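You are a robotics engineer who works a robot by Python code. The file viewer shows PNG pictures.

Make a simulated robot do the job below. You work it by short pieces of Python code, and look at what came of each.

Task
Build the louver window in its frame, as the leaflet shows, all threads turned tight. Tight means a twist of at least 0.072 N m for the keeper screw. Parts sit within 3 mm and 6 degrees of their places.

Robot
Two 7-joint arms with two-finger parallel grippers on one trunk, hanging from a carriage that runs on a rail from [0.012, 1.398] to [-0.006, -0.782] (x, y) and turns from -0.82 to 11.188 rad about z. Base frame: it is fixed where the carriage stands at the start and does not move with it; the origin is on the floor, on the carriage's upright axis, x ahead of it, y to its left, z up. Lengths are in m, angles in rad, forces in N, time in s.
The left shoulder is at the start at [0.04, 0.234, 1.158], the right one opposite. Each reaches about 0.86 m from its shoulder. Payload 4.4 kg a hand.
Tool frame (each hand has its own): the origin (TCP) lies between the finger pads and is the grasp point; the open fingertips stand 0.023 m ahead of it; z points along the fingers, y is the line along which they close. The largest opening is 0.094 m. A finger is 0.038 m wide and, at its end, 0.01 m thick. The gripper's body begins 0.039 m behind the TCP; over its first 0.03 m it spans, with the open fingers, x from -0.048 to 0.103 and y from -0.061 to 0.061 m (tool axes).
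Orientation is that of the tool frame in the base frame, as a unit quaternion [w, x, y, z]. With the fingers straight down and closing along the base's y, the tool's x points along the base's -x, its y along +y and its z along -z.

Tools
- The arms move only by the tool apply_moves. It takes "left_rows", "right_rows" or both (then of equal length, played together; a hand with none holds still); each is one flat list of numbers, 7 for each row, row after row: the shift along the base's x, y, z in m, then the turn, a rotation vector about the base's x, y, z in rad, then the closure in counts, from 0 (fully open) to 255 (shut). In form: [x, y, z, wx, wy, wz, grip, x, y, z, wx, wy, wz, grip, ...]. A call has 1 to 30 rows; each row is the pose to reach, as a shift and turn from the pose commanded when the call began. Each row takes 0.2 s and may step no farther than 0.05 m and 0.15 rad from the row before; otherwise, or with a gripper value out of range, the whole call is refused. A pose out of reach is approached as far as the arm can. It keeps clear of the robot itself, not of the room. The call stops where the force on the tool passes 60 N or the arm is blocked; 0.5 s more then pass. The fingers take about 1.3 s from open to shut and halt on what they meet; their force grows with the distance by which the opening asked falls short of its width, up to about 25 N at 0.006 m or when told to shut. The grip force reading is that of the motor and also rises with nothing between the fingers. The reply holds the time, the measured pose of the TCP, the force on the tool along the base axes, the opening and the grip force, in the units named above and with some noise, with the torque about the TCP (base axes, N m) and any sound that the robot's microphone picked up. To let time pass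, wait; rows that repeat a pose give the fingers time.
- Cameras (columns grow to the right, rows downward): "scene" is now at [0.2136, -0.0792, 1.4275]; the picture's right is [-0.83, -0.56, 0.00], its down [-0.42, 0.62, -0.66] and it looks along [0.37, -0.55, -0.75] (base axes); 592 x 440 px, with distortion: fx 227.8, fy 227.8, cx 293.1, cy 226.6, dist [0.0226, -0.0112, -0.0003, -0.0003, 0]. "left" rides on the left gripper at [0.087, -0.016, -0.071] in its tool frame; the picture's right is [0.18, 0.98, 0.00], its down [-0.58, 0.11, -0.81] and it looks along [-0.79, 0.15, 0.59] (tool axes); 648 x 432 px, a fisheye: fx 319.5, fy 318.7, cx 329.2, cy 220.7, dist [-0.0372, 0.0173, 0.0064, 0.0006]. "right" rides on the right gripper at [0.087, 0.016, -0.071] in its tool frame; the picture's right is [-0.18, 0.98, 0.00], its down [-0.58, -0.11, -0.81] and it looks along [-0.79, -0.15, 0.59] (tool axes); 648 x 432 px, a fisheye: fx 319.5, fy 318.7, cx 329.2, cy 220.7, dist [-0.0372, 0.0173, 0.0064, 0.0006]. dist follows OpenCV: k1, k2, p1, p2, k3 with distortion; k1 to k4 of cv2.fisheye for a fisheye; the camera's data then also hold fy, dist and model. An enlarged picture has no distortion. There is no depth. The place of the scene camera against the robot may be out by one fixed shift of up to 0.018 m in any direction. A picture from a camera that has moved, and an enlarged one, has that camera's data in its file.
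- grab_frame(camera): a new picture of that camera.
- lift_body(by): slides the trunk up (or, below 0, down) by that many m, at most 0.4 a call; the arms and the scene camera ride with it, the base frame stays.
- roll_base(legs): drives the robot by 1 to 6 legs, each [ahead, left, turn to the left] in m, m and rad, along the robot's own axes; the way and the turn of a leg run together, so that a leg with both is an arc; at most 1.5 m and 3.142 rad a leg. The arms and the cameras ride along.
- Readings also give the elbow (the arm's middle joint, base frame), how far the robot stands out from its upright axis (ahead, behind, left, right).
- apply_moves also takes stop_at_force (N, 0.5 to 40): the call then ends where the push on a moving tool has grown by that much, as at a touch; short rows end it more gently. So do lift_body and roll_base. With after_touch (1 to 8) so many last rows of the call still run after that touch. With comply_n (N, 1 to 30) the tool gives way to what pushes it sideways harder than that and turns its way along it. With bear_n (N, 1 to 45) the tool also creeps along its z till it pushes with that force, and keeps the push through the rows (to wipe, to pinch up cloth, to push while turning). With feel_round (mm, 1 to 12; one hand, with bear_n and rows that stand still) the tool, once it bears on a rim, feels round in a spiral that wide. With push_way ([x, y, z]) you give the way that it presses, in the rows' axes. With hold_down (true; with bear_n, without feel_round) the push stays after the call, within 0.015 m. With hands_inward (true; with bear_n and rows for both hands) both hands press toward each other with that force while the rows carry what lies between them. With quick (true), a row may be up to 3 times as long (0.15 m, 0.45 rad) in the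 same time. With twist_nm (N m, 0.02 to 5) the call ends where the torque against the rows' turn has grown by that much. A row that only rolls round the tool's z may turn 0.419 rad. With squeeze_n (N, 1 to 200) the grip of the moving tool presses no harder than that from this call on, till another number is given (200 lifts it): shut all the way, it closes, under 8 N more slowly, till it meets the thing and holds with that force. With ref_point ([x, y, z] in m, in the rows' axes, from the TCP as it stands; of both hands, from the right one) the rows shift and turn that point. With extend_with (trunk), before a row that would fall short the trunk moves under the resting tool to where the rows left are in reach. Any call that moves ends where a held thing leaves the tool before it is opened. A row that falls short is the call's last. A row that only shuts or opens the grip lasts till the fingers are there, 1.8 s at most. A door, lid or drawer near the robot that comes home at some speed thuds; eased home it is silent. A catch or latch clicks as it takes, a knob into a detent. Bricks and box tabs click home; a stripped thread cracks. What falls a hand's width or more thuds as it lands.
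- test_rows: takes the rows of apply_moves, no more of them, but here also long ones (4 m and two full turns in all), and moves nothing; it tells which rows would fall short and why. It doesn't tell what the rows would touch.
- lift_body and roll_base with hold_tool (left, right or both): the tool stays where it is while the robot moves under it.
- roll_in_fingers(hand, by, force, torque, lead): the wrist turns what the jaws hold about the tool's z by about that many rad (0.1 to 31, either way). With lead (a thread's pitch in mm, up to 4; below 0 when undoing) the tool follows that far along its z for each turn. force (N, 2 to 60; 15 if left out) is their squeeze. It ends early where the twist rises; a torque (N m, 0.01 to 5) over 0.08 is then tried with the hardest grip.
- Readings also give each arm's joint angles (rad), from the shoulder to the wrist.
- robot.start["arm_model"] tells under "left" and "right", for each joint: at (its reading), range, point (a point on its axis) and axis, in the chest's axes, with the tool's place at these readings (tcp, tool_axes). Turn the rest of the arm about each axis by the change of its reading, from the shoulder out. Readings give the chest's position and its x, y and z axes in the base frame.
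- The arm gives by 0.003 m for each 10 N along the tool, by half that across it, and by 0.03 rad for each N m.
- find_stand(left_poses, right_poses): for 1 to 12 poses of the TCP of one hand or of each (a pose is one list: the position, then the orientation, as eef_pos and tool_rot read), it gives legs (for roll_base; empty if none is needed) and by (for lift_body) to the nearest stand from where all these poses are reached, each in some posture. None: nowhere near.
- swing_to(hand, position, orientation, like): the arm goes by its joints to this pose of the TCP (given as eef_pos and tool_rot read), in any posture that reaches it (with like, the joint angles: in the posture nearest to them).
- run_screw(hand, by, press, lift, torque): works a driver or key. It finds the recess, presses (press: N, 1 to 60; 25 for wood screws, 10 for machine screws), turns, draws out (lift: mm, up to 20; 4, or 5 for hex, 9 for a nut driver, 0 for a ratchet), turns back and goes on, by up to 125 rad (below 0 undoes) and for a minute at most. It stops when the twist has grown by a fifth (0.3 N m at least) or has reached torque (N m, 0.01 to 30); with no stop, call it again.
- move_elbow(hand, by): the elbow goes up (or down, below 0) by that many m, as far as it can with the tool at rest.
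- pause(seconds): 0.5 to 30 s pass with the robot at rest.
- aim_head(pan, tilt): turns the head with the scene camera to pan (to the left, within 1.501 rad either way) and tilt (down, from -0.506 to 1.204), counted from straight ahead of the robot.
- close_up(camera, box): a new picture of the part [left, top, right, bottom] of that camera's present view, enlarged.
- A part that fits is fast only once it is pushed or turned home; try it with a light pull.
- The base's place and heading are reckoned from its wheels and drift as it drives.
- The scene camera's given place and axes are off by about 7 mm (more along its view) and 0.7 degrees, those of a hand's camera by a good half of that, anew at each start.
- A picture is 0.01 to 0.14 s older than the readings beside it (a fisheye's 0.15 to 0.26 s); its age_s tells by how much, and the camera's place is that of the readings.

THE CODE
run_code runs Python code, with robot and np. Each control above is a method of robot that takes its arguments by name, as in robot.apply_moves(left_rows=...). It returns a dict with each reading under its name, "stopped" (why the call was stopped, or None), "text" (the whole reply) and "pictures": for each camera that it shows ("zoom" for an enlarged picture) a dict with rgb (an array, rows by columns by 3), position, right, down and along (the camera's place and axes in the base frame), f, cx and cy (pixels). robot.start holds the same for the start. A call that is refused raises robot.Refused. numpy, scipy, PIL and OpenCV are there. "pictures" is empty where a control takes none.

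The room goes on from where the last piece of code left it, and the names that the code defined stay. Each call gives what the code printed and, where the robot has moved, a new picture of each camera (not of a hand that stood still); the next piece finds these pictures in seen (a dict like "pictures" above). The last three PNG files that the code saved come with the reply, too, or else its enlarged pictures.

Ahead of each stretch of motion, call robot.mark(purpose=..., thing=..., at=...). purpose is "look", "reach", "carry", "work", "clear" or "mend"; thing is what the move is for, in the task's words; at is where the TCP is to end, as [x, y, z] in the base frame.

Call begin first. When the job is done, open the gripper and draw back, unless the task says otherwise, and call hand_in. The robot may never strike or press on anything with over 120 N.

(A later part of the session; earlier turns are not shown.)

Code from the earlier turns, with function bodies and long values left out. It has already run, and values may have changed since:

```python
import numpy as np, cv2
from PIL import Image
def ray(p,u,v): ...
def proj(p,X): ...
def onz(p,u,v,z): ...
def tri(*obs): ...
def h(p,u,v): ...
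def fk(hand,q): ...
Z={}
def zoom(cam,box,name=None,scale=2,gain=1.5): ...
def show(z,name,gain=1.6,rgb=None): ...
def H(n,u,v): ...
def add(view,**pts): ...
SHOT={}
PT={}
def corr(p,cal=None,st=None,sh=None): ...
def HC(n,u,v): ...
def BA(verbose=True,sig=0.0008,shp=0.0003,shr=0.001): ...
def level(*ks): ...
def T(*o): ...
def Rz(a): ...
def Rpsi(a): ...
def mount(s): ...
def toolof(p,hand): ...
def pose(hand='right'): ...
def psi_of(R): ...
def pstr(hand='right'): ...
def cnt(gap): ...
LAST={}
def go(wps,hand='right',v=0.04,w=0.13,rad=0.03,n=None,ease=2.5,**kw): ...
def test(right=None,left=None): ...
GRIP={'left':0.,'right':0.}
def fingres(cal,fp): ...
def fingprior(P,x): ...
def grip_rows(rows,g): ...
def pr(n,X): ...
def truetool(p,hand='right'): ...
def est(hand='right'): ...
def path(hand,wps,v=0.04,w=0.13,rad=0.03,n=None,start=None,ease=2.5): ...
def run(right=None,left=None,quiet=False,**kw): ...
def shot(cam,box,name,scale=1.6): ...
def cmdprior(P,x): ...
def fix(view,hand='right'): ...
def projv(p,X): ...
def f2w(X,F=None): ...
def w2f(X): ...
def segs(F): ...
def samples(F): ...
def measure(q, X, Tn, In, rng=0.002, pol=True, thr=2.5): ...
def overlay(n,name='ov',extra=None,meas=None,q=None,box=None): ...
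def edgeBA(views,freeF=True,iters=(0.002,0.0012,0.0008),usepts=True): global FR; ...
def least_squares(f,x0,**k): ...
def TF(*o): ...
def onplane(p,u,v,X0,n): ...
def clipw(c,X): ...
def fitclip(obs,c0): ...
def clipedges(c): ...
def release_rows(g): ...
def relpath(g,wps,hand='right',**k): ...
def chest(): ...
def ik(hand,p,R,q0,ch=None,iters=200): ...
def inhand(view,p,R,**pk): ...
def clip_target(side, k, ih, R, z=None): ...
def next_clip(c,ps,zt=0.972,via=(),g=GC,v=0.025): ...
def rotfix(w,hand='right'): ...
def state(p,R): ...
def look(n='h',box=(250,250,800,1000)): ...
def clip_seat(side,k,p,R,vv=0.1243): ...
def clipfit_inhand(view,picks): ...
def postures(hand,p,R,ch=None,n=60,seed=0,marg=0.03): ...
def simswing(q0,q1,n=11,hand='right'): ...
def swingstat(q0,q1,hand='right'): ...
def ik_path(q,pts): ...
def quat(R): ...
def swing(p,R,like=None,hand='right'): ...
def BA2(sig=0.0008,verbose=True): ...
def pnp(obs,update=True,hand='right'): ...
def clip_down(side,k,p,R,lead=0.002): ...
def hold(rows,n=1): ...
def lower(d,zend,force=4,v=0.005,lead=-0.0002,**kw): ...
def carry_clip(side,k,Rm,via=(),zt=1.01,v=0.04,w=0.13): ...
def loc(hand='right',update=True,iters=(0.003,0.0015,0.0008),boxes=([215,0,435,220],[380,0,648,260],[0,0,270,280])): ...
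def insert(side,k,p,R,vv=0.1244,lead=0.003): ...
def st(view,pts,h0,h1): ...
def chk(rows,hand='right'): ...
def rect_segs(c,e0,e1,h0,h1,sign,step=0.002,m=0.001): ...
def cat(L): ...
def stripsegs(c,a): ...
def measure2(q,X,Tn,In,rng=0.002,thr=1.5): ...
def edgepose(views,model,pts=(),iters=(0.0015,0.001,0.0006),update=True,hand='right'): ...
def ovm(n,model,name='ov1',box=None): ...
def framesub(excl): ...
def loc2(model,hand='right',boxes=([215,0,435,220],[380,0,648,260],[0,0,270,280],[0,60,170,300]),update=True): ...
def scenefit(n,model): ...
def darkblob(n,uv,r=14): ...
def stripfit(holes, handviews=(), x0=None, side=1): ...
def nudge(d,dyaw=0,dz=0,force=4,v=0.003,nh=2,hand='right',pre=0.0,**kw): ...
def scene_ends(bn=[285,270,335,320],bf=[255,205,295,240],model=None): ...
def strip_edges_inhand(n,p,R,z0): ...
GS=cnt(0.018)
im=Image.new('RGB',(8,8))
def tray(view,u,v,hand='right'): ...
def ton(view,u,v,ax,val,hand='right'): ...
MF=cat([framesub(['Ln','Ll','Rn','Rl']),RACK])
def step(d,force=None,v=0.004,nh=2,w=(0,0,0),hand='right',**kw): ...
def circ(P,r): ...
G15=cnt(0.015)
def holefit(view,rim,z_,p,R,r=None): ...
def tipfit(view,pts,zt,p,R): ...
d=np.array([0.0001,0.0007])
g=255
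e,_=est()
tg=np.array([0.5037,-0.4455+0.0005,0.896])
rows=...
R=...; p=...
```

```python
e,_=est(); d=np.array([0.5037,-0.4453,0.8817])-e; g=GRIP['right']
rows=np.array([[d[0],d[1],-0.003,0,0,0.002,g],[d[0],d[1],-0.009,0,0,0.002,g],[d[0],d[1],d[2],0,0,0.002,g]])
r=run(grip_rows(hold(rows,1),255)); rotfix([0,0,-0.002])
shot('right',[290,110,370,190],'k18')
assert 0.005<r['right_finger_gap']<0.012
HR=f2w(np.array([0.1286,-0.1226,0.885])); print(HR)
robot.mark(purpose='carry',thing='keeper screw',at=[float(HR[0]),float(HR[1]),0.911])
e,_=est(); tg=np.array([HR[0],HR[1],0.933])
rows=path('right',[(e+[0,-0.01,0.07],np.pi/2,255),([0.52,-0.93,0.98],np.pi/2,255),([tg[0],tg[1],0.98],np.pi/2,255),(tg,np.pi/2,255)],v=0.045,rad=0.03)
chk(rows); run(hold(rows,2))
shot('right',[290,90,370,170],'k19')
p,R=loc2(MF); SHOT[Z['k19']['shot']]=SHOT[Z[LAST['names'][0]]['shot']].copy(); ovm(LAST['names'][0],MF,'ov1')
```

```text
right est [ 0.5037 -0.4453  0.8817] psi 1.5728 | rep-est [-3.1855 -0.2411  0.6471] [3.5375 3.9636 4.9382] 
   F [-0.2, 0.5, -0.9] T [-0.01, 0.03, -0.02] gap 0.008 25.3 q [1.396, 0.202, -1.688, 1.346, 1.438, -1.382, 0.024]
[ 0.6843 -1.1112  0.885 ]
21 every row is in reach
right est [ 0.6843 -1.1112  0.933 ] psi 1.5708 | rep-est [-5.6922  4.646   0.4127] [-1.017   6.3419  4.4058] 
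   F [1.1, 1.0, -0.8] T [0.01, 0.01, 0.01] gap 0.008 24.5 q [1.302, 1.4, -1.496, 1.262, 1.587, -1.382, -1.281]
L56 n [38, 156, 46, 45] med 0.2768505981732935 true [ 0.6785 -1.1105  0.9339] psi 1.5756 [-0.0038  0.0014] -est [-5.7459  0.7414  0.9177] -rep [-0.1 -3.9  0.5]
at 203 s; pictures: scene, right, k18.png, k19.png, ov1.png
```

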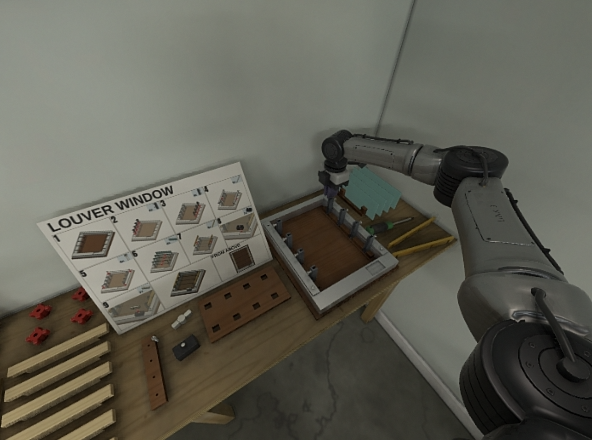

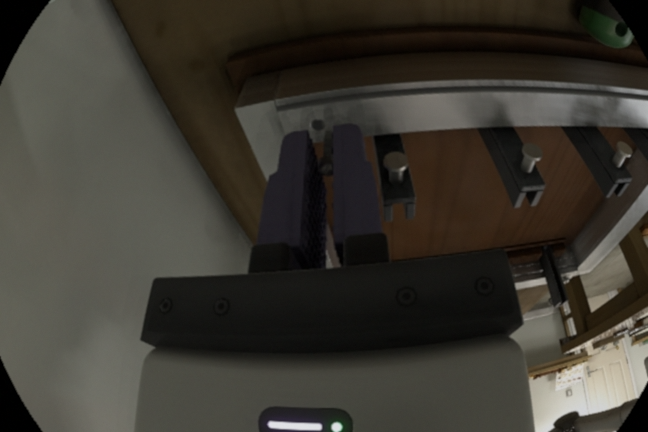

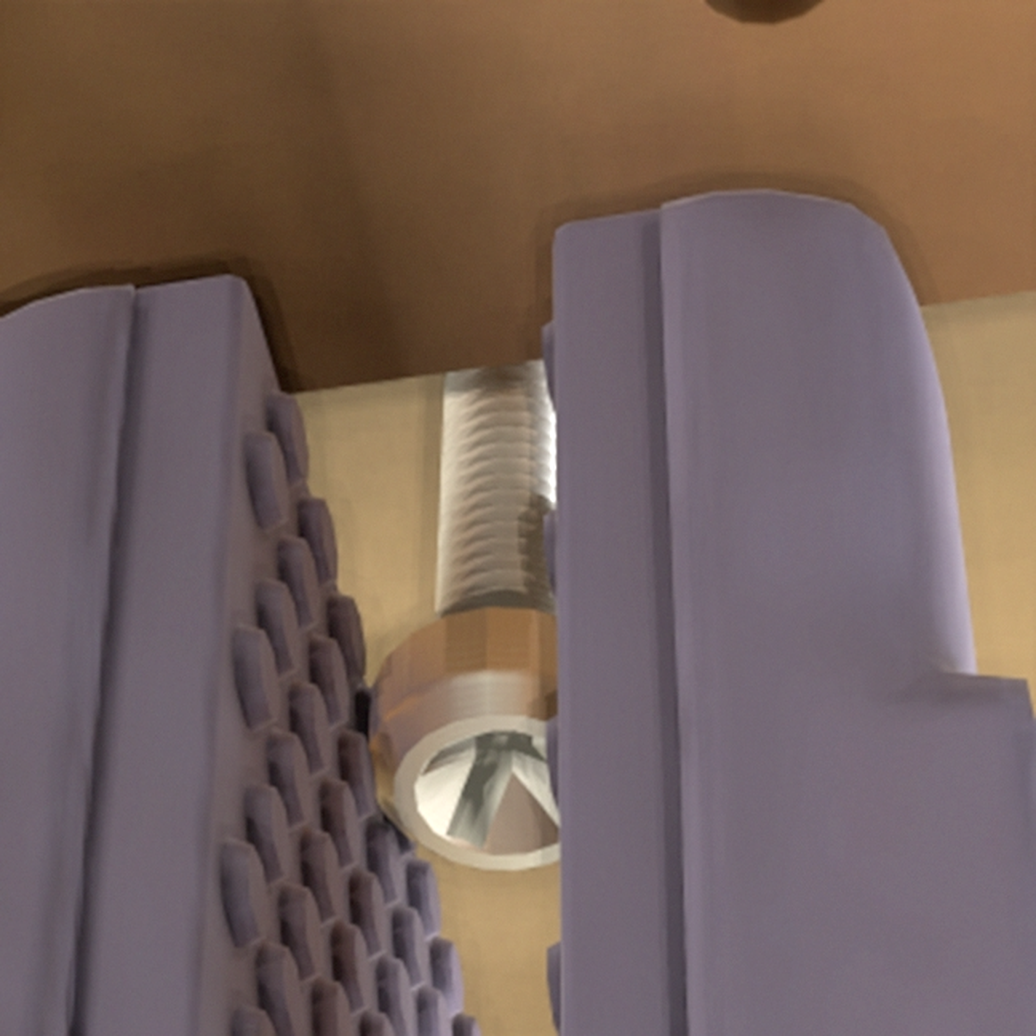

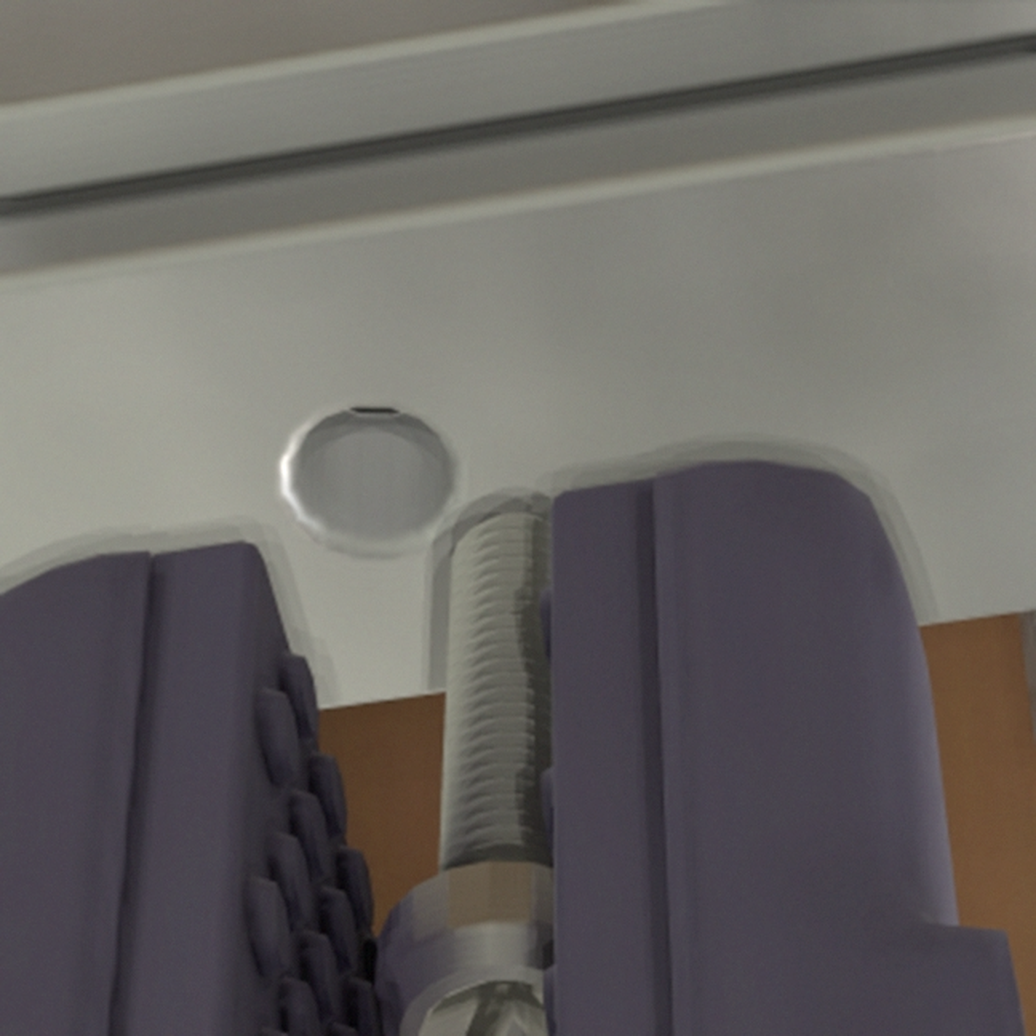

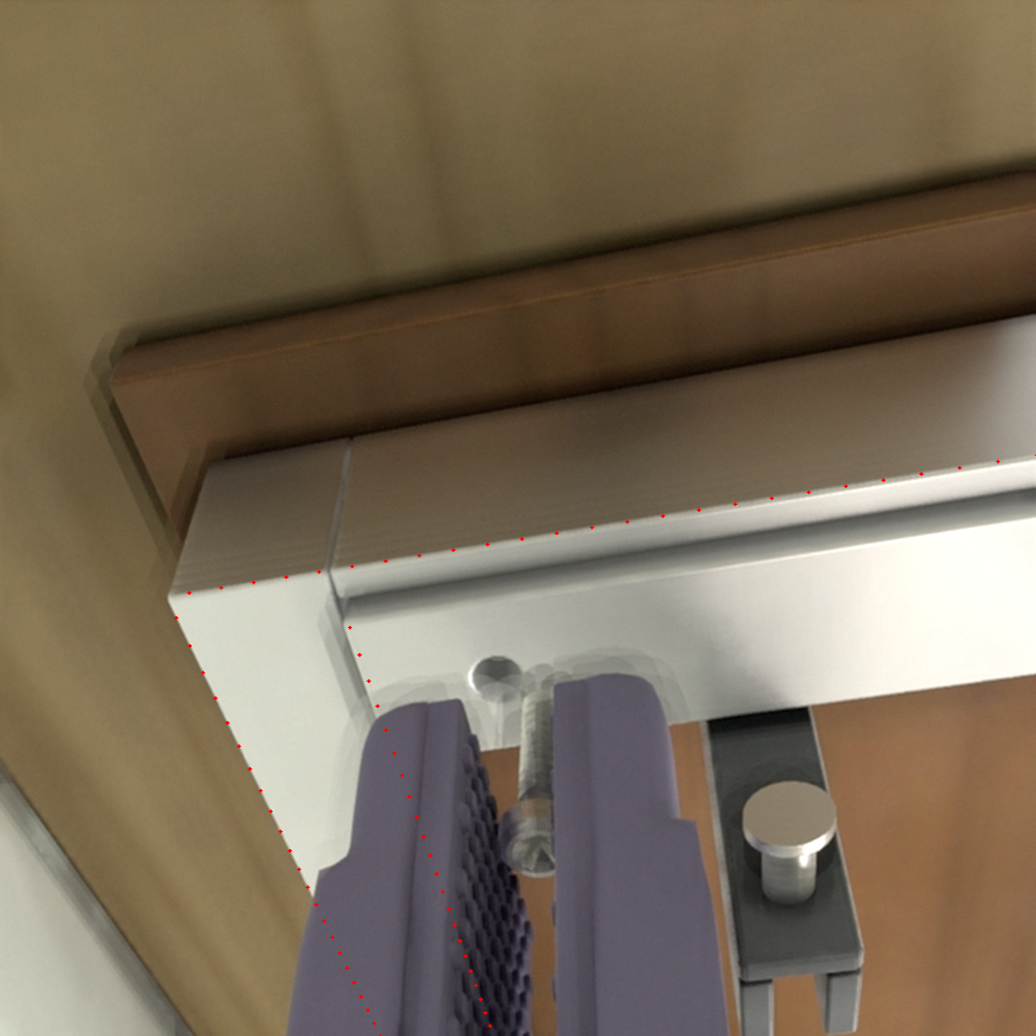

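```python
rim=[(290,472),(302,440),(335,414),(375,407),(415,416),(446,444),(455,475),(440,518),(402,542),(350,543),(306,516)]
Hh=holefit('k19',rim,0.885,p,R)
tp=tipfit('k19',[(452,562),(460,540),(482,520),(515,513),(545,517)],0.043,p,R); print((Hh-tp)*1000)
shot('right',[500,0,648,110],'sd2'); SHOT[Z['sd2']['shot']]=SHOT[Z[LAST['names'][0]]['shot']].copy()
```

```text
hole [ 0.6837 -1.1112  0.885 ] uv [ 128.0037 -122.5569  885.    ] r 3.2565550482995764 [-0.   -0.03 -0.01  0.    0.05  0.01 -0.04 -0.02  0.01  0.03  0.01  0.  ]
tip tool [ 0.3042  0.222  43.    ] base [ 0.6781 -1.1108  0.8909]
[ 5.5362 -0.4443 -5.9185]
at 203 s; pictures: sd2.png
```

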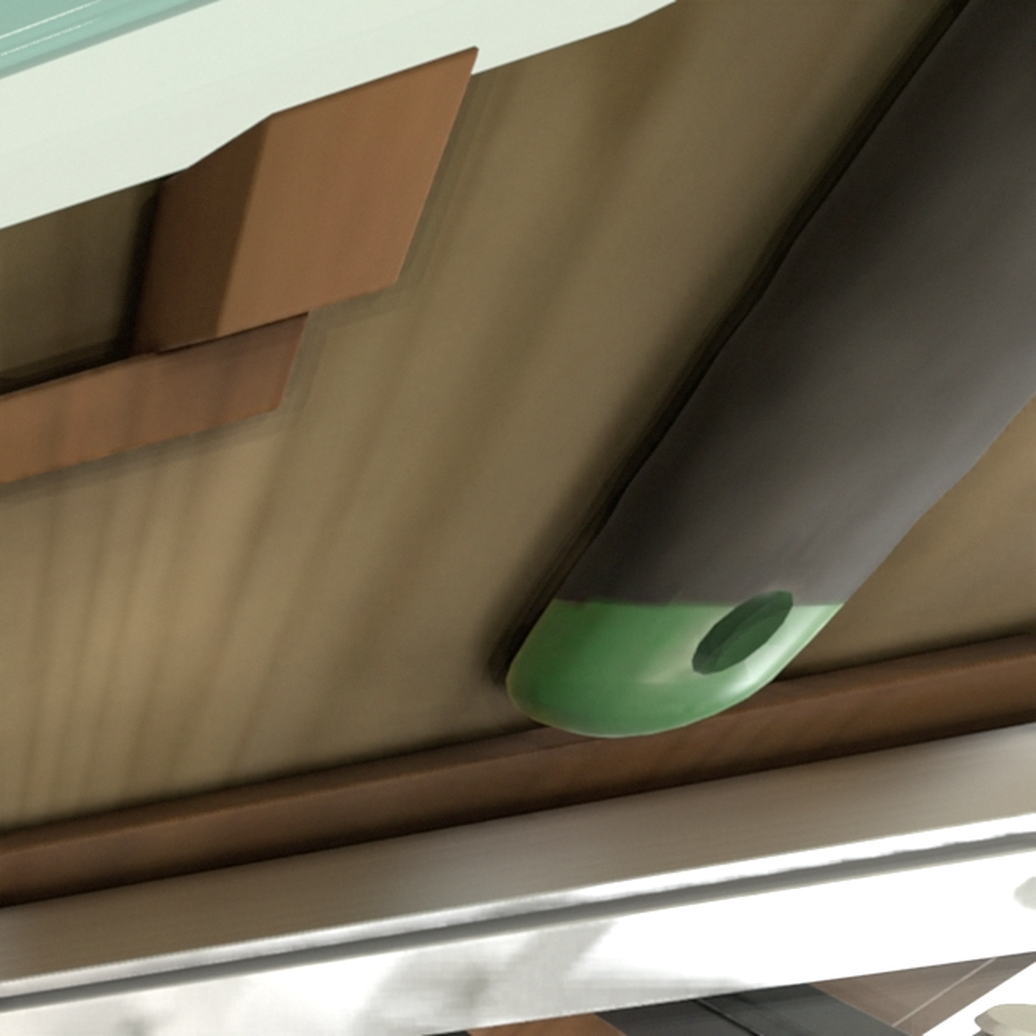

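```python
step([0.0054,-0.0004,-0.004])
shot('right',[290,90,370,170],'k20')
p,R=loc2(MF); SHOT[Z['k20']['shot']]=SHOT[Z[LAST['names'][0]]['shot']].copy()
print(pr('k20',Hh), (Hh-(p+R@np.array([0.0003,0.00022,0.043])))*1000)
```

```text
right est [ 0.6839 -1.1109  0.9299] psi 1.5708 | rep-est [ 0.2446  1.7868 -1.0498] [-1.6483  5.7152  6.1712] 
   F [0.1, -0.4, -0.7] T [0.02, 0.02, 0.02] gap 0.008 25.1 q [1.297, 1.381, -1.496, 1.227, 1.588, -1.377, -1.299]
L57 n [33, 134, 27, 23] med 0.2091708264357941 true [ 0.6847 -1.1108  0.9299] psi 1.5762 [-0.0036  0.0016] -est [ 0.7791  0.0968 -0.0182] -rep [ 0.5 -1.7  1. ]
[530.5915 525.2598] [-0.6554 -0.1559 -1.9002]
at 204 s; pictures: scene, right, k20.png
```

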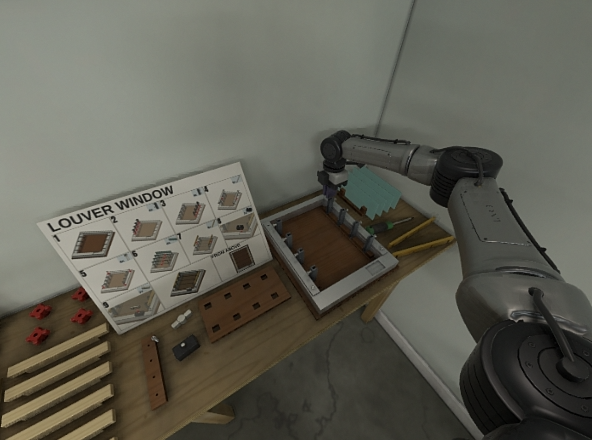

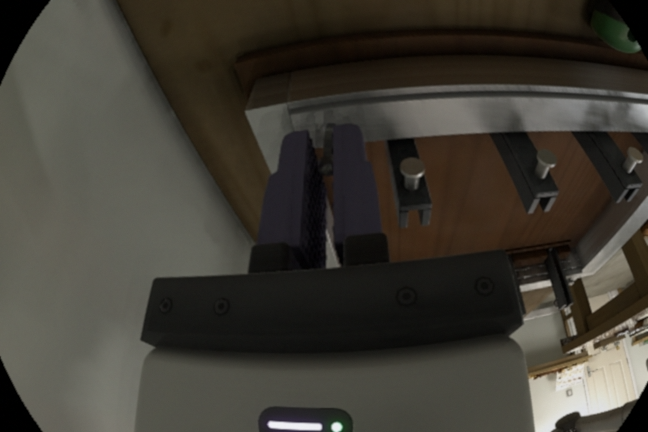

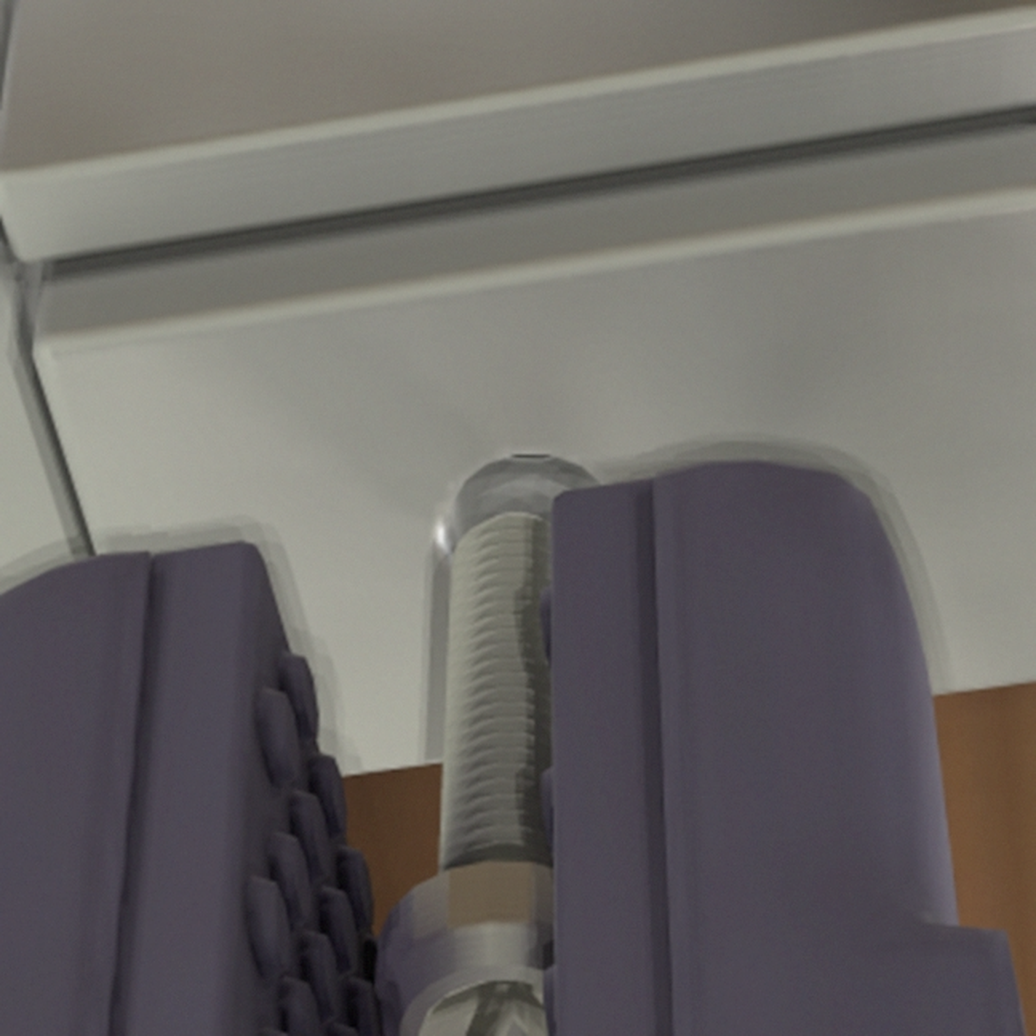

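```python
d=np.array([-0.0007,-0.0002]); g=255
rows=np.array([[*d,-z,0,0,0,g] for z in (0.0003,0.0012,0.0025,0.005,0.008,0.011,0.014,0.016,0.0178)])
r=run(hold(rows,1),stop_at_force=5)
shot('right',[290,110,370,190],'k21')
p,R=loc2(MF); SHOT[Z['k21']['shot']]=SHOT[Z[LAST['names'][0]]['shot']].copy()
```

```text
aim was [ 0.684  -1.111   0.9121]
right est [ 0.686  -1.1095  0.9188] psi 1.5708 | rep-est [0. 0. 0.] [-0.3856  4.8682  6.0562] 
   F [1.1, -0.6, -0.1] T [-0.03, -0.02, 0.01] gap 0.008 24.4 q [1.274, 1.37, -1.496, 1.208, 1.593, -1.354, -1.309]
>> stopped in row 8 (right hand): the force on the tool changed by as much as was asked; the commanded pose now lies on the row's line, as far along as the tool got ["stopped in row 8 (right hand): the force on the tool changed by as much as was asked; the commanded pose now lies on the row's line, as far along as the tool got"]
L58 n [31, 105, 35, 47] med 0.4076562732591855 true [ 0.6847 -1.113   0.9206] psi 1.5727 [0.0018 0.0031] -est [-1.3431 -3.4291  1.7901] -rep [-1.3 -3.4  1.8]
at 206 s; pictures: scene, right, k21.png
```

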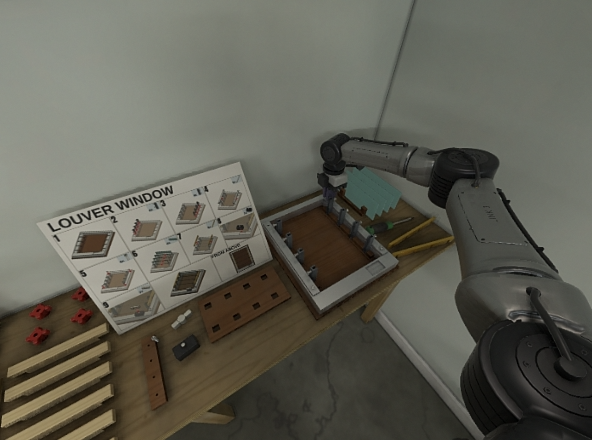

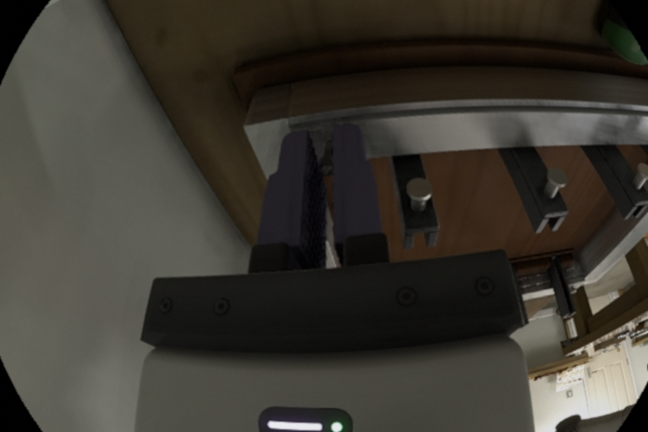

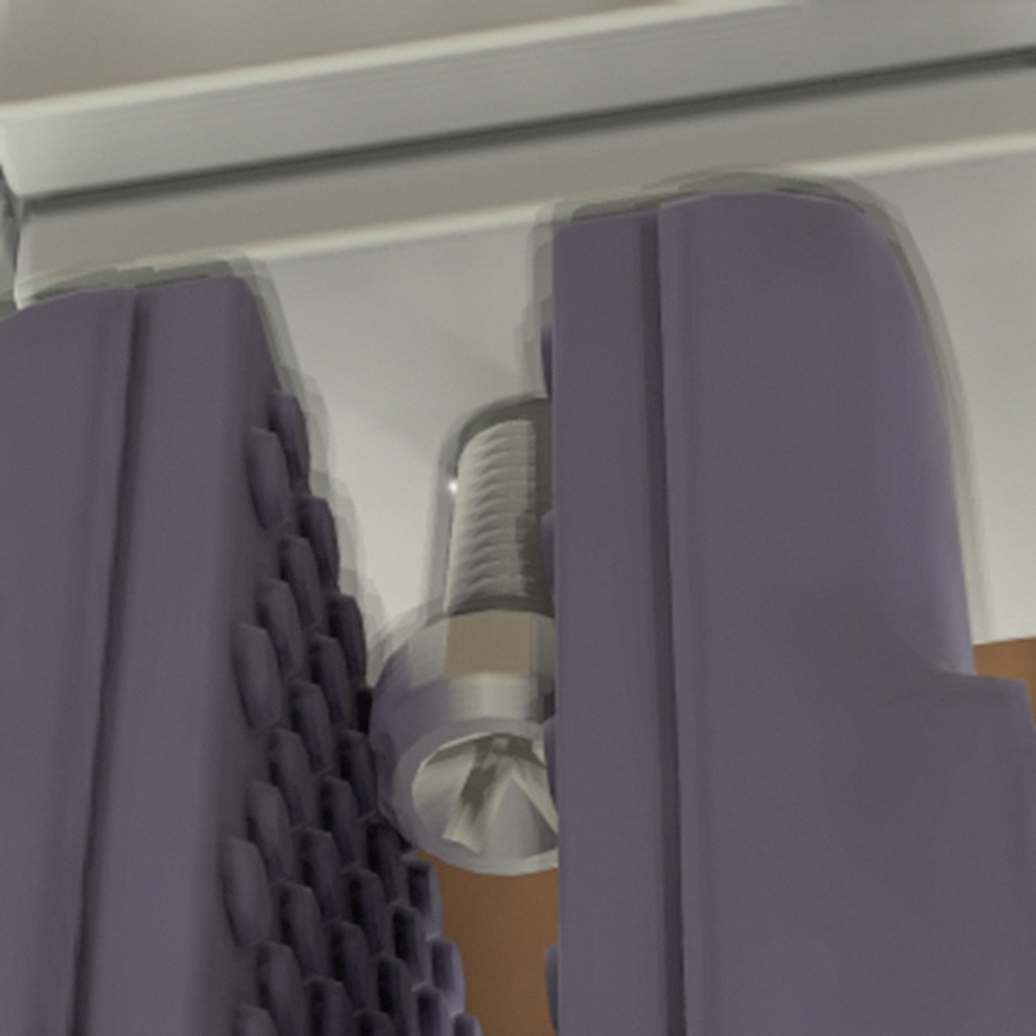

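```python
d=np.array([-0.0011,-0.0003]); g=255
rows=np.array([[*d,0.0004,0,0,0,g],[*d,0.0004,0,0,0,g]]+[[*d,-z,0,0,0,g] for z in (0.0005,0.002,0.004,0.006,0.008)])
r=run(hold(rows,1),stop_at_force=5)
shot('right',[290,110,370,190],'k22')
p,R=loc2(MF); SHOT[Z['k22']['shot']]=SHOT[Z[LAST['names'][0]]['shot']].copy()
```

```text
aim was [ 0.6836 -1.1133  0.9126]
right est [ 0.6855 -1.11    0.9189] psi 1.5708 | rep-est [0. 0. 0.] [0.4366 4.7859 5.8774] 
   F [-0.4, -0.2, 0.4] T [-0.01, 0.0, -0.02] gap 0.008 24.7 q [1.272, 1.372, -1.492, 1.21, 1.593, -1.354, -1.309]
>> stopped in row 6 (right hand): the force on the tool changed by as much as was asked; the commanded pose now lies on the row's line, as far along as the tool got ["stopped in row 6 (right hand): the force on the tool changed by as much as was asked; the commanded pose now lies on the row's line, as far along as the tool got"]
L59 n [32, 125, 39, 44] med 0.328108304785397 true [ 0.6845 -1.1136  0.9208] psi 1.5724 [0.0015 0.0034] -est [-1.0743 -3.5862  1.9751] -rep [-1.1 -3.6  2. ]
at 207 s; pictures: scene, k22.png
```

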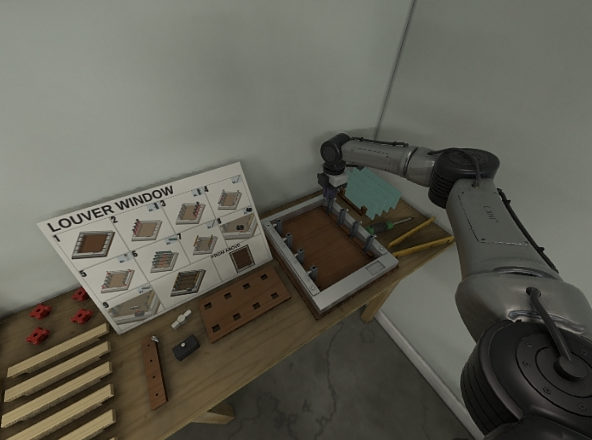

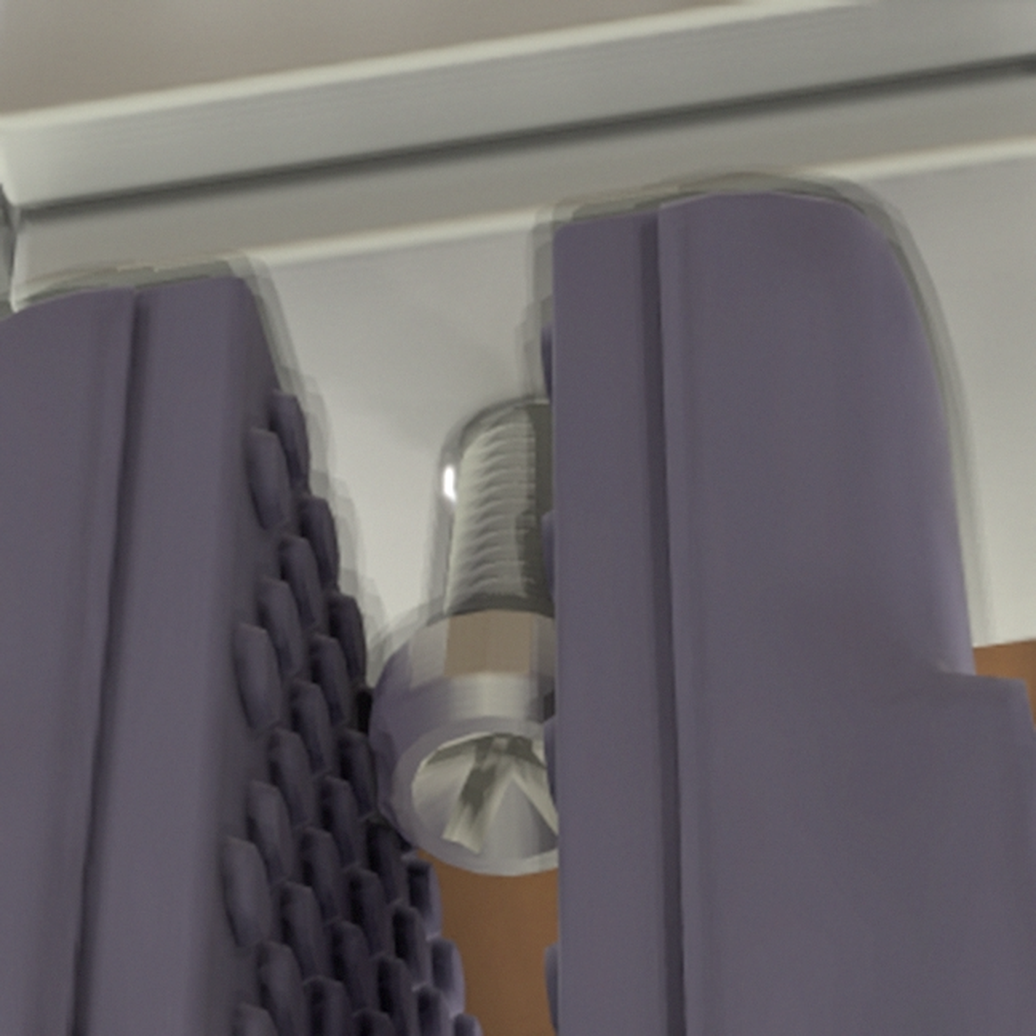

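```python
d=np.array([-0.0012,0.0]); g=255
rows=np.array([[*d,0.0008,0,0,0,g],[*d,0.0008,0,0,0,g],[*d,0.0008,0,0,0,g]]+[[*d,-z,0,0,0,g] for z in (0.0005,0.002,0.004,0.006,0.008)])
r=run(hold(rows,1),stop_at_force=5)
shot('right',[290,110,370,190],'k23')
p,R=loc2(MF); SHOT[Z['k23']['shot']]=SHOT[Z[LAST['names'][0]]['shot']].copy()
```

```text
aim was [ 0.6833 -1.1136  0.9128]
right est [ 0.684  -1.1113  0.919 ] psi 1.5708 | rep-est [0. 0. 0.] [0.324  4.307  3.8809] 
   F [0.6, 0.4, -0.5] T [-0.01, 0.01, 0.01] gap 0.008 25.1 q [1.267, 1.375, -1.489, 1.215, 1.592, -1.354, -1.307]
>> stopped in row 7 (right hand): the force on the tool changed by as much as was asked; the commanded pose now lies on the row's line, as far along as the tool got ["stopped in row 7 (right hand): the force on the tool changed by as much as was asked; the commanded pose now lies on the row's line, as far along as the tool got"]
L60 n [30, 111, 35, 40] med 0.4042240657477268 true [ 0.684  -1.1132  0.9195] psi 1.5750 [-0.0027  0.0023] -est [ 0.0867 -1.9001  0.5793] -rep [ 0.1 -1.9  0.6]
at 209 s; pictures: scene, k23.png
```

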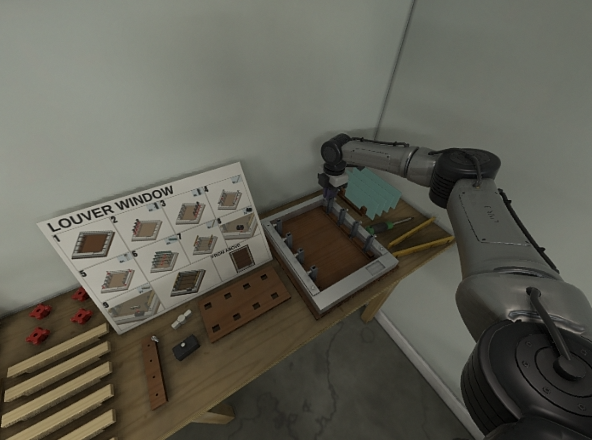

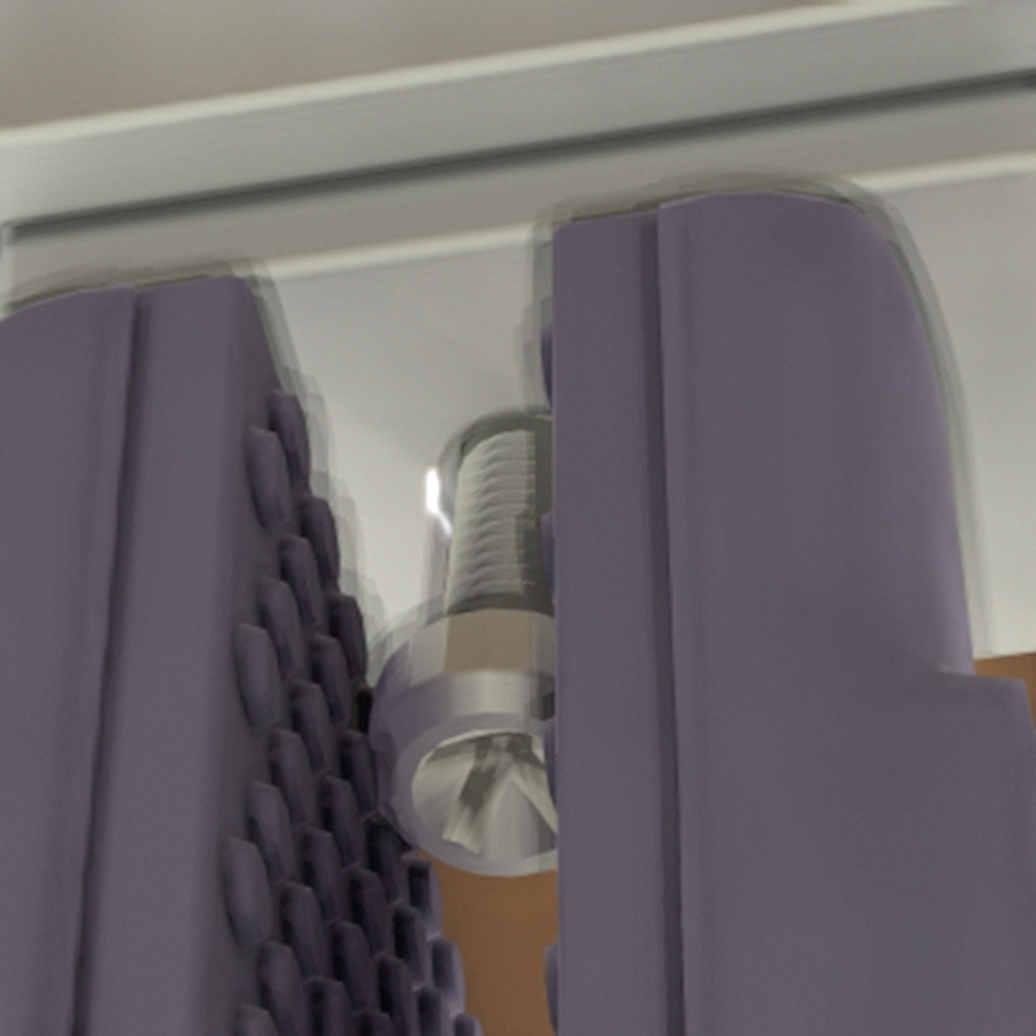

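```python
def edge_x(view,uv,zt): return ton(view,*uv,2,zt)*1000
# strip top edges (near edge, far edge) for reference in k19 and k23
print('k19',edge_x('k19',(372,232),0.0489),edge_x('k19',(400,697),0.0489),edge_x('k19',(372,476),0.0489))
for zt in (0.0345,0.0355):
    print('k23',zt,edge_x('k23',(450,247),zt),edge_x('k23',(1000,656),zt),edge_x('k23',(1000,174),zt),'head',ton('k23',497,795,2,0.0185)*1000)
    print('k21',zt,edge_x('k21',(450,229),zt),edge_x('k21',(1000,641),zt))
print('k16',edge_x('k16',(450,338),0.0289),'k10',edge_x('k10',(450,386),0.0252))
a=np.array(Image.open('k23.png')); Image.fromarray(a[380:620,380:620]).resize((960,960),Image.LANCZOS).save('c.png')
```

```text
k19 [11.3672 -3.0353 48.9   ] [-10.116  -6.598  48.9  ] [ 0.858  -5.3614 48.9   ]
k23 0.0345 [ 9.4018 -0.2748 34.5   ] [-12.5972  16.2727  34.5   ] [ 8.8763 18.0842 34.5   ] head [-0.333  -0.5109 18.5   ]
k21 0.0345 [10.1142 -0.1303 34.5   ] [-11.8402  16.3366  34.5   ]
k23 0.0355 [ 8.646  -0.4374 35.5   ] [-13.5594  16.2653  35.5   ] [ 8.1156 18.0938 35.5   ] head [-0.333  -0.5109 18.5   ]
k21 0.0355 [ 9.365  -0.2916 35.5   ] [-12.7952  16.3298  35.5   ]
k16 [10.1249 -0.0759 28.9   ] k10 [11.2008  0.1768 25.2   ]
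at 209 s; pictures: c.png
```

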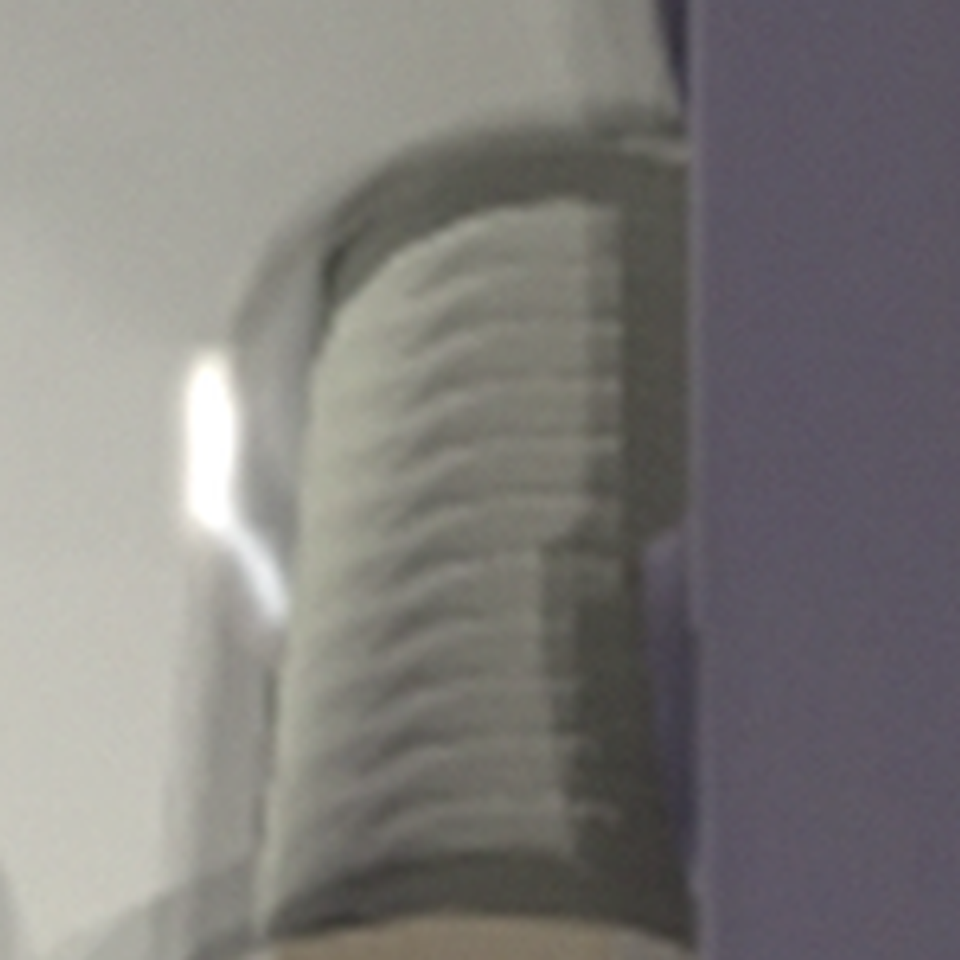

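```python
d=np.array([0.0,0.0021]); g=255
rows=np.array([[*d,0.0008,0,0,0,g],[*d,0.0008,0,0,0,g]]+[[*d,-z,0,0,0,g] for z in (0.0005,0.002,0.004,0.006,0.008)])
r=run(hold(rows,1),stop_at_force=5)
shot('right',[290,110,370,190],'k24')
p,R=loc2(MF); SHOT[Z['k24']['shot']]=SHOT[Z[LAST['names'][0]]['shot']].copy()
```

```text
aim was [ 0.684  -1.1111  0.9115]
right est [ 0.6839 -1.1093  0.918 ] psi 1.5708 | rep-est [0. 0. 0.] [-1.3474  6.8595  5.845 ] 
   F [0.5, 0.1, -0.5] T [-0.03, -0.01, 0.0] gap 0.0081 24.5 q [1.264, 1.375, -1.485, 1.222, 1.59, -1.354, -1.299]
>> stopped in row 6 (right hand): the force on the tool changed by as much as was asked; the commanded pose now lies on the row's line, as far along as the tool got ["stopped in row 6 (right hand): the force on the tool changed by as much as was asked; the commanded pose now lies on the row's line, as far along as the tool got"]
L61 n [31, 106, 34, 32] med 0.4180235426292445 true [ 0.6829 -1.1113  0.9197] psi 1.5735 [0.002  0.0026] -est [-0.9952 -1.9986  1.7311] -rep [-1.  -2.   1.7]
at 211 s; pictures: scene, k24.png
```

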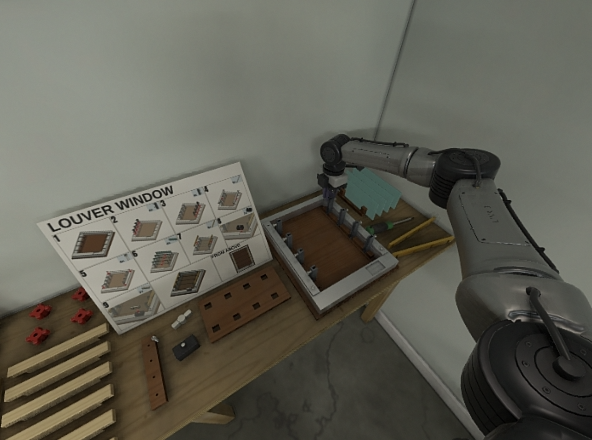

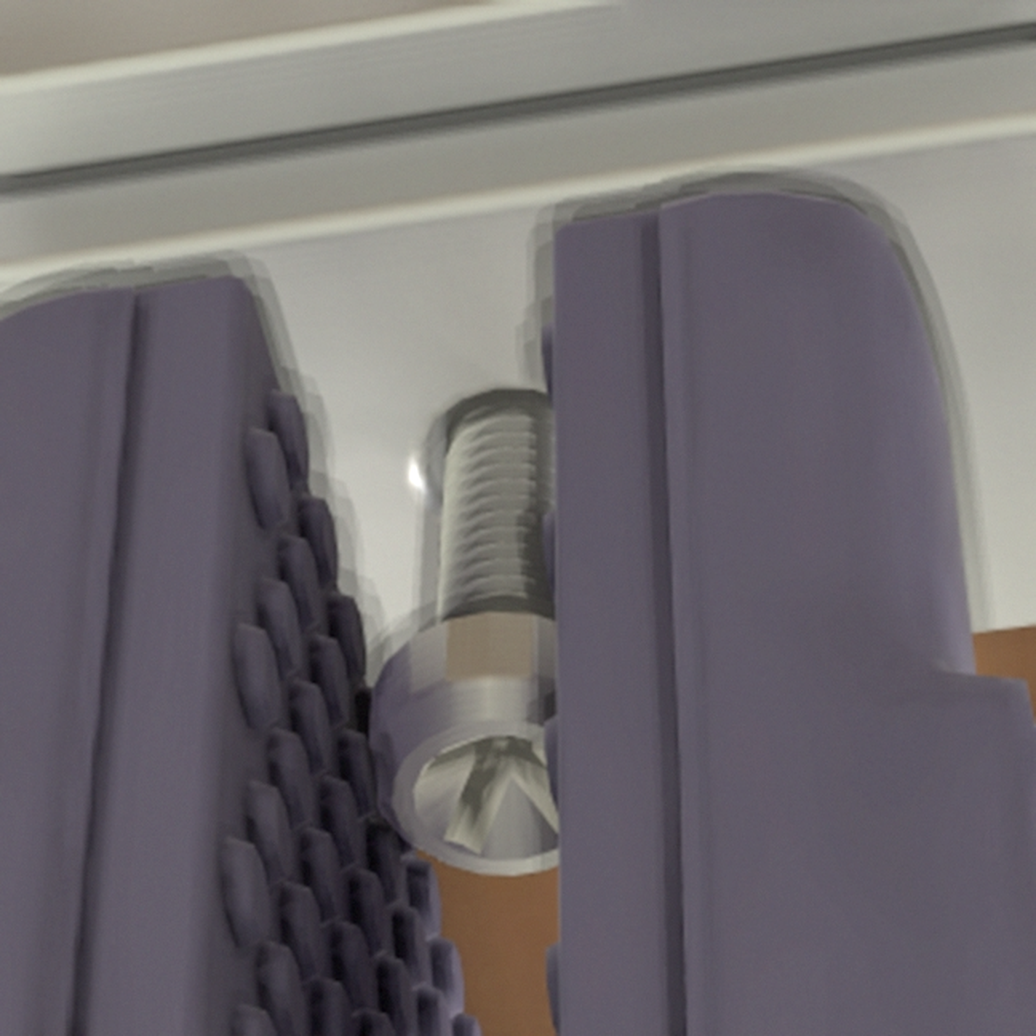

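```python
robot.mark(purpose='mend',thing='keeper screw',at=[0.6837,-1.1113,0.911])
r=run(np.array([[0,0,0,0,0,0,255]]*3),bear_n=5,feel_round=2)
shot('right',[290,110,370,190],'k25')
p,R=loc2(MF); SHOT[Z['k25']['shot']]=SHOT[Z[LAST['names'][0]]['shot']].copy()
```

```text
aim was [ 0.6829 -1.1113  0.9197]
right est [ 0.6839 -1.1088  0.9101] psi 1.5708 | rep-est [0. 0. 0.] [ 0.4626 -9.6443  7.0531] 
   F [2.6, 1.6, 1.2] T [0.01, -0.02, -0.01] gap 0.0081 25.2 q [1.234, 1.377, -1.477, 1.227, 1.59, -1.318, -1.297]
>> stopped in row 3 (right hand): it sank and bears again, or is held from two sides; the commanded pose is now the measured one ['the right tool went since the first touch: [-0.0003, -0.0001, -0.0002]', 'stopped in row 3 (right hand): it sank and bears again, or is held from two sides; the commanded pose is now the measured one']
L62 n [32, 85, 28, 35] med 0.3483206536361473 true [ 0.6833 -1.1106  0.9097] psi 1.5757 [0.0111 0.0051] -est [-0.6026 -1.8482 -0.4186] -rep [-0.6 -1.8 -0.4]
at 217 s; pictures: scene, right, k25.png
```

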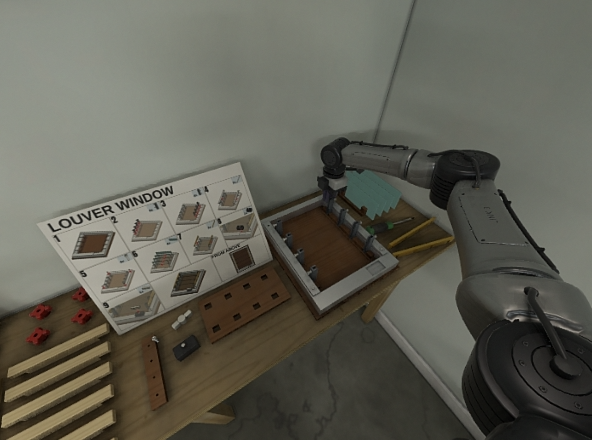

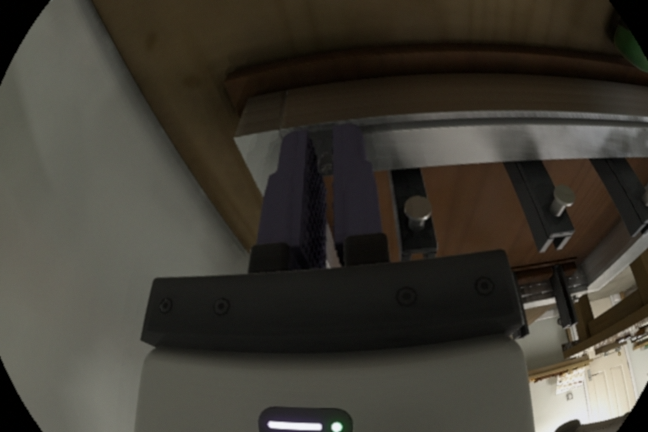

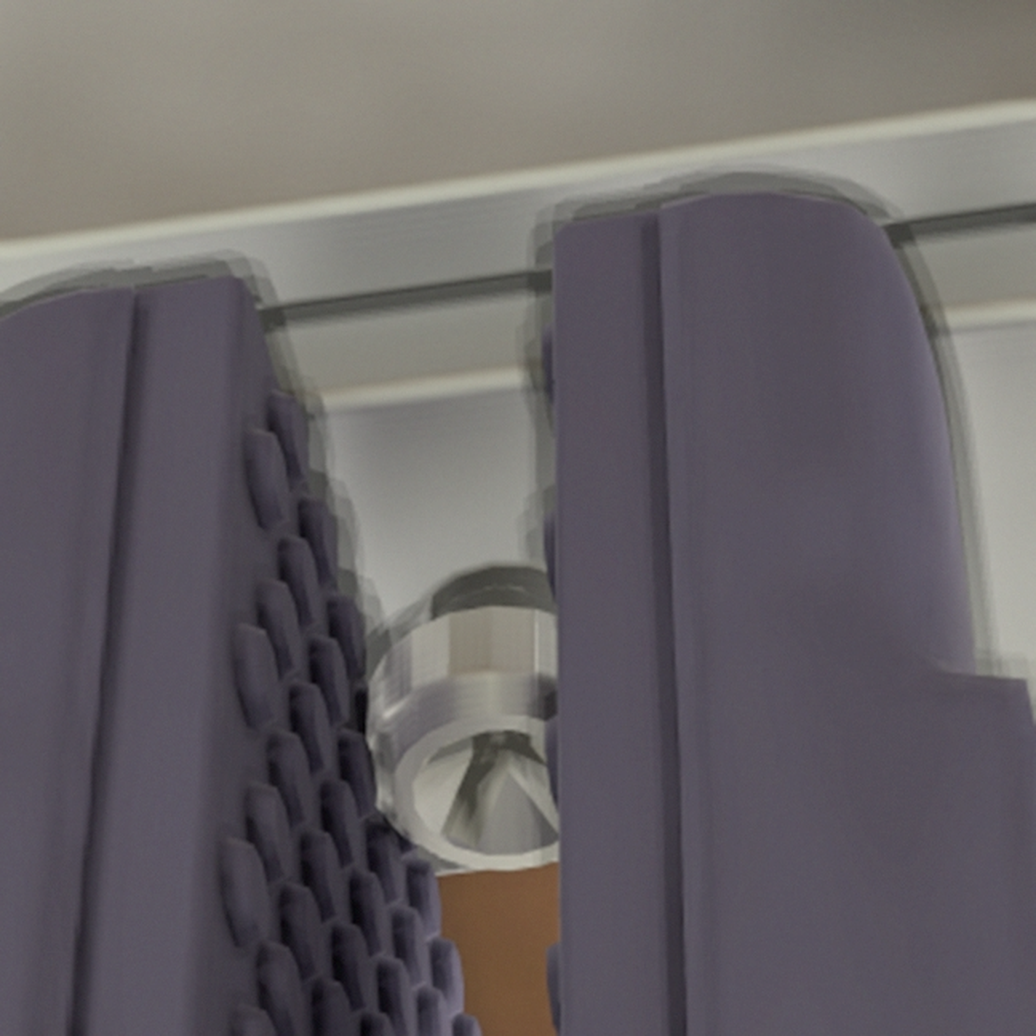

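```python
rotfix([0.0005,-0.014,0.001])
e,_=est()
robot.mark(purpose='clear',thing='keeper screw',at=[float(e[0]),float(e[1]),0.968])
run(np.array([[0,0,0.0005,0,0,0,G15],[0,0,0.006,0,0,0,G15],[0,0,0.012,0,0,0,G15]]))
shot('right',[290,100,370,180],'k26')
p,R=loc2(MF,update=False); SHOT[Z['k26']['shot']]=SHOT[Z[LAST['names'][0]]['shot']].copy()
```

```text
right est [ 0.6833 -1.1106  0.9217] psi 1.5718 | rep-est [-1.2675  1.7858 -0.7631] [-0.3525 14.1488  3.479 ] 
   F [-0.8, -0.4, 0.3] T [0.01, 0.0, -0.02] gap 0.0148 0.0 q [1.25, 1.382, -1.463, 1.23, 1.583, -1.354, -1.297]
L63 n [29, 118, 44, 42] med 0.31106030527570905 true [ 0.6827 -1.1111  0.9197] psi 1.5766 [0.0003 0.0016] -est [-0.6101 -0.4874 -2.0178] -rep [ 0.7 -2.3 -1.3]
at 219 s; pictures: scene, right, k26.png
```

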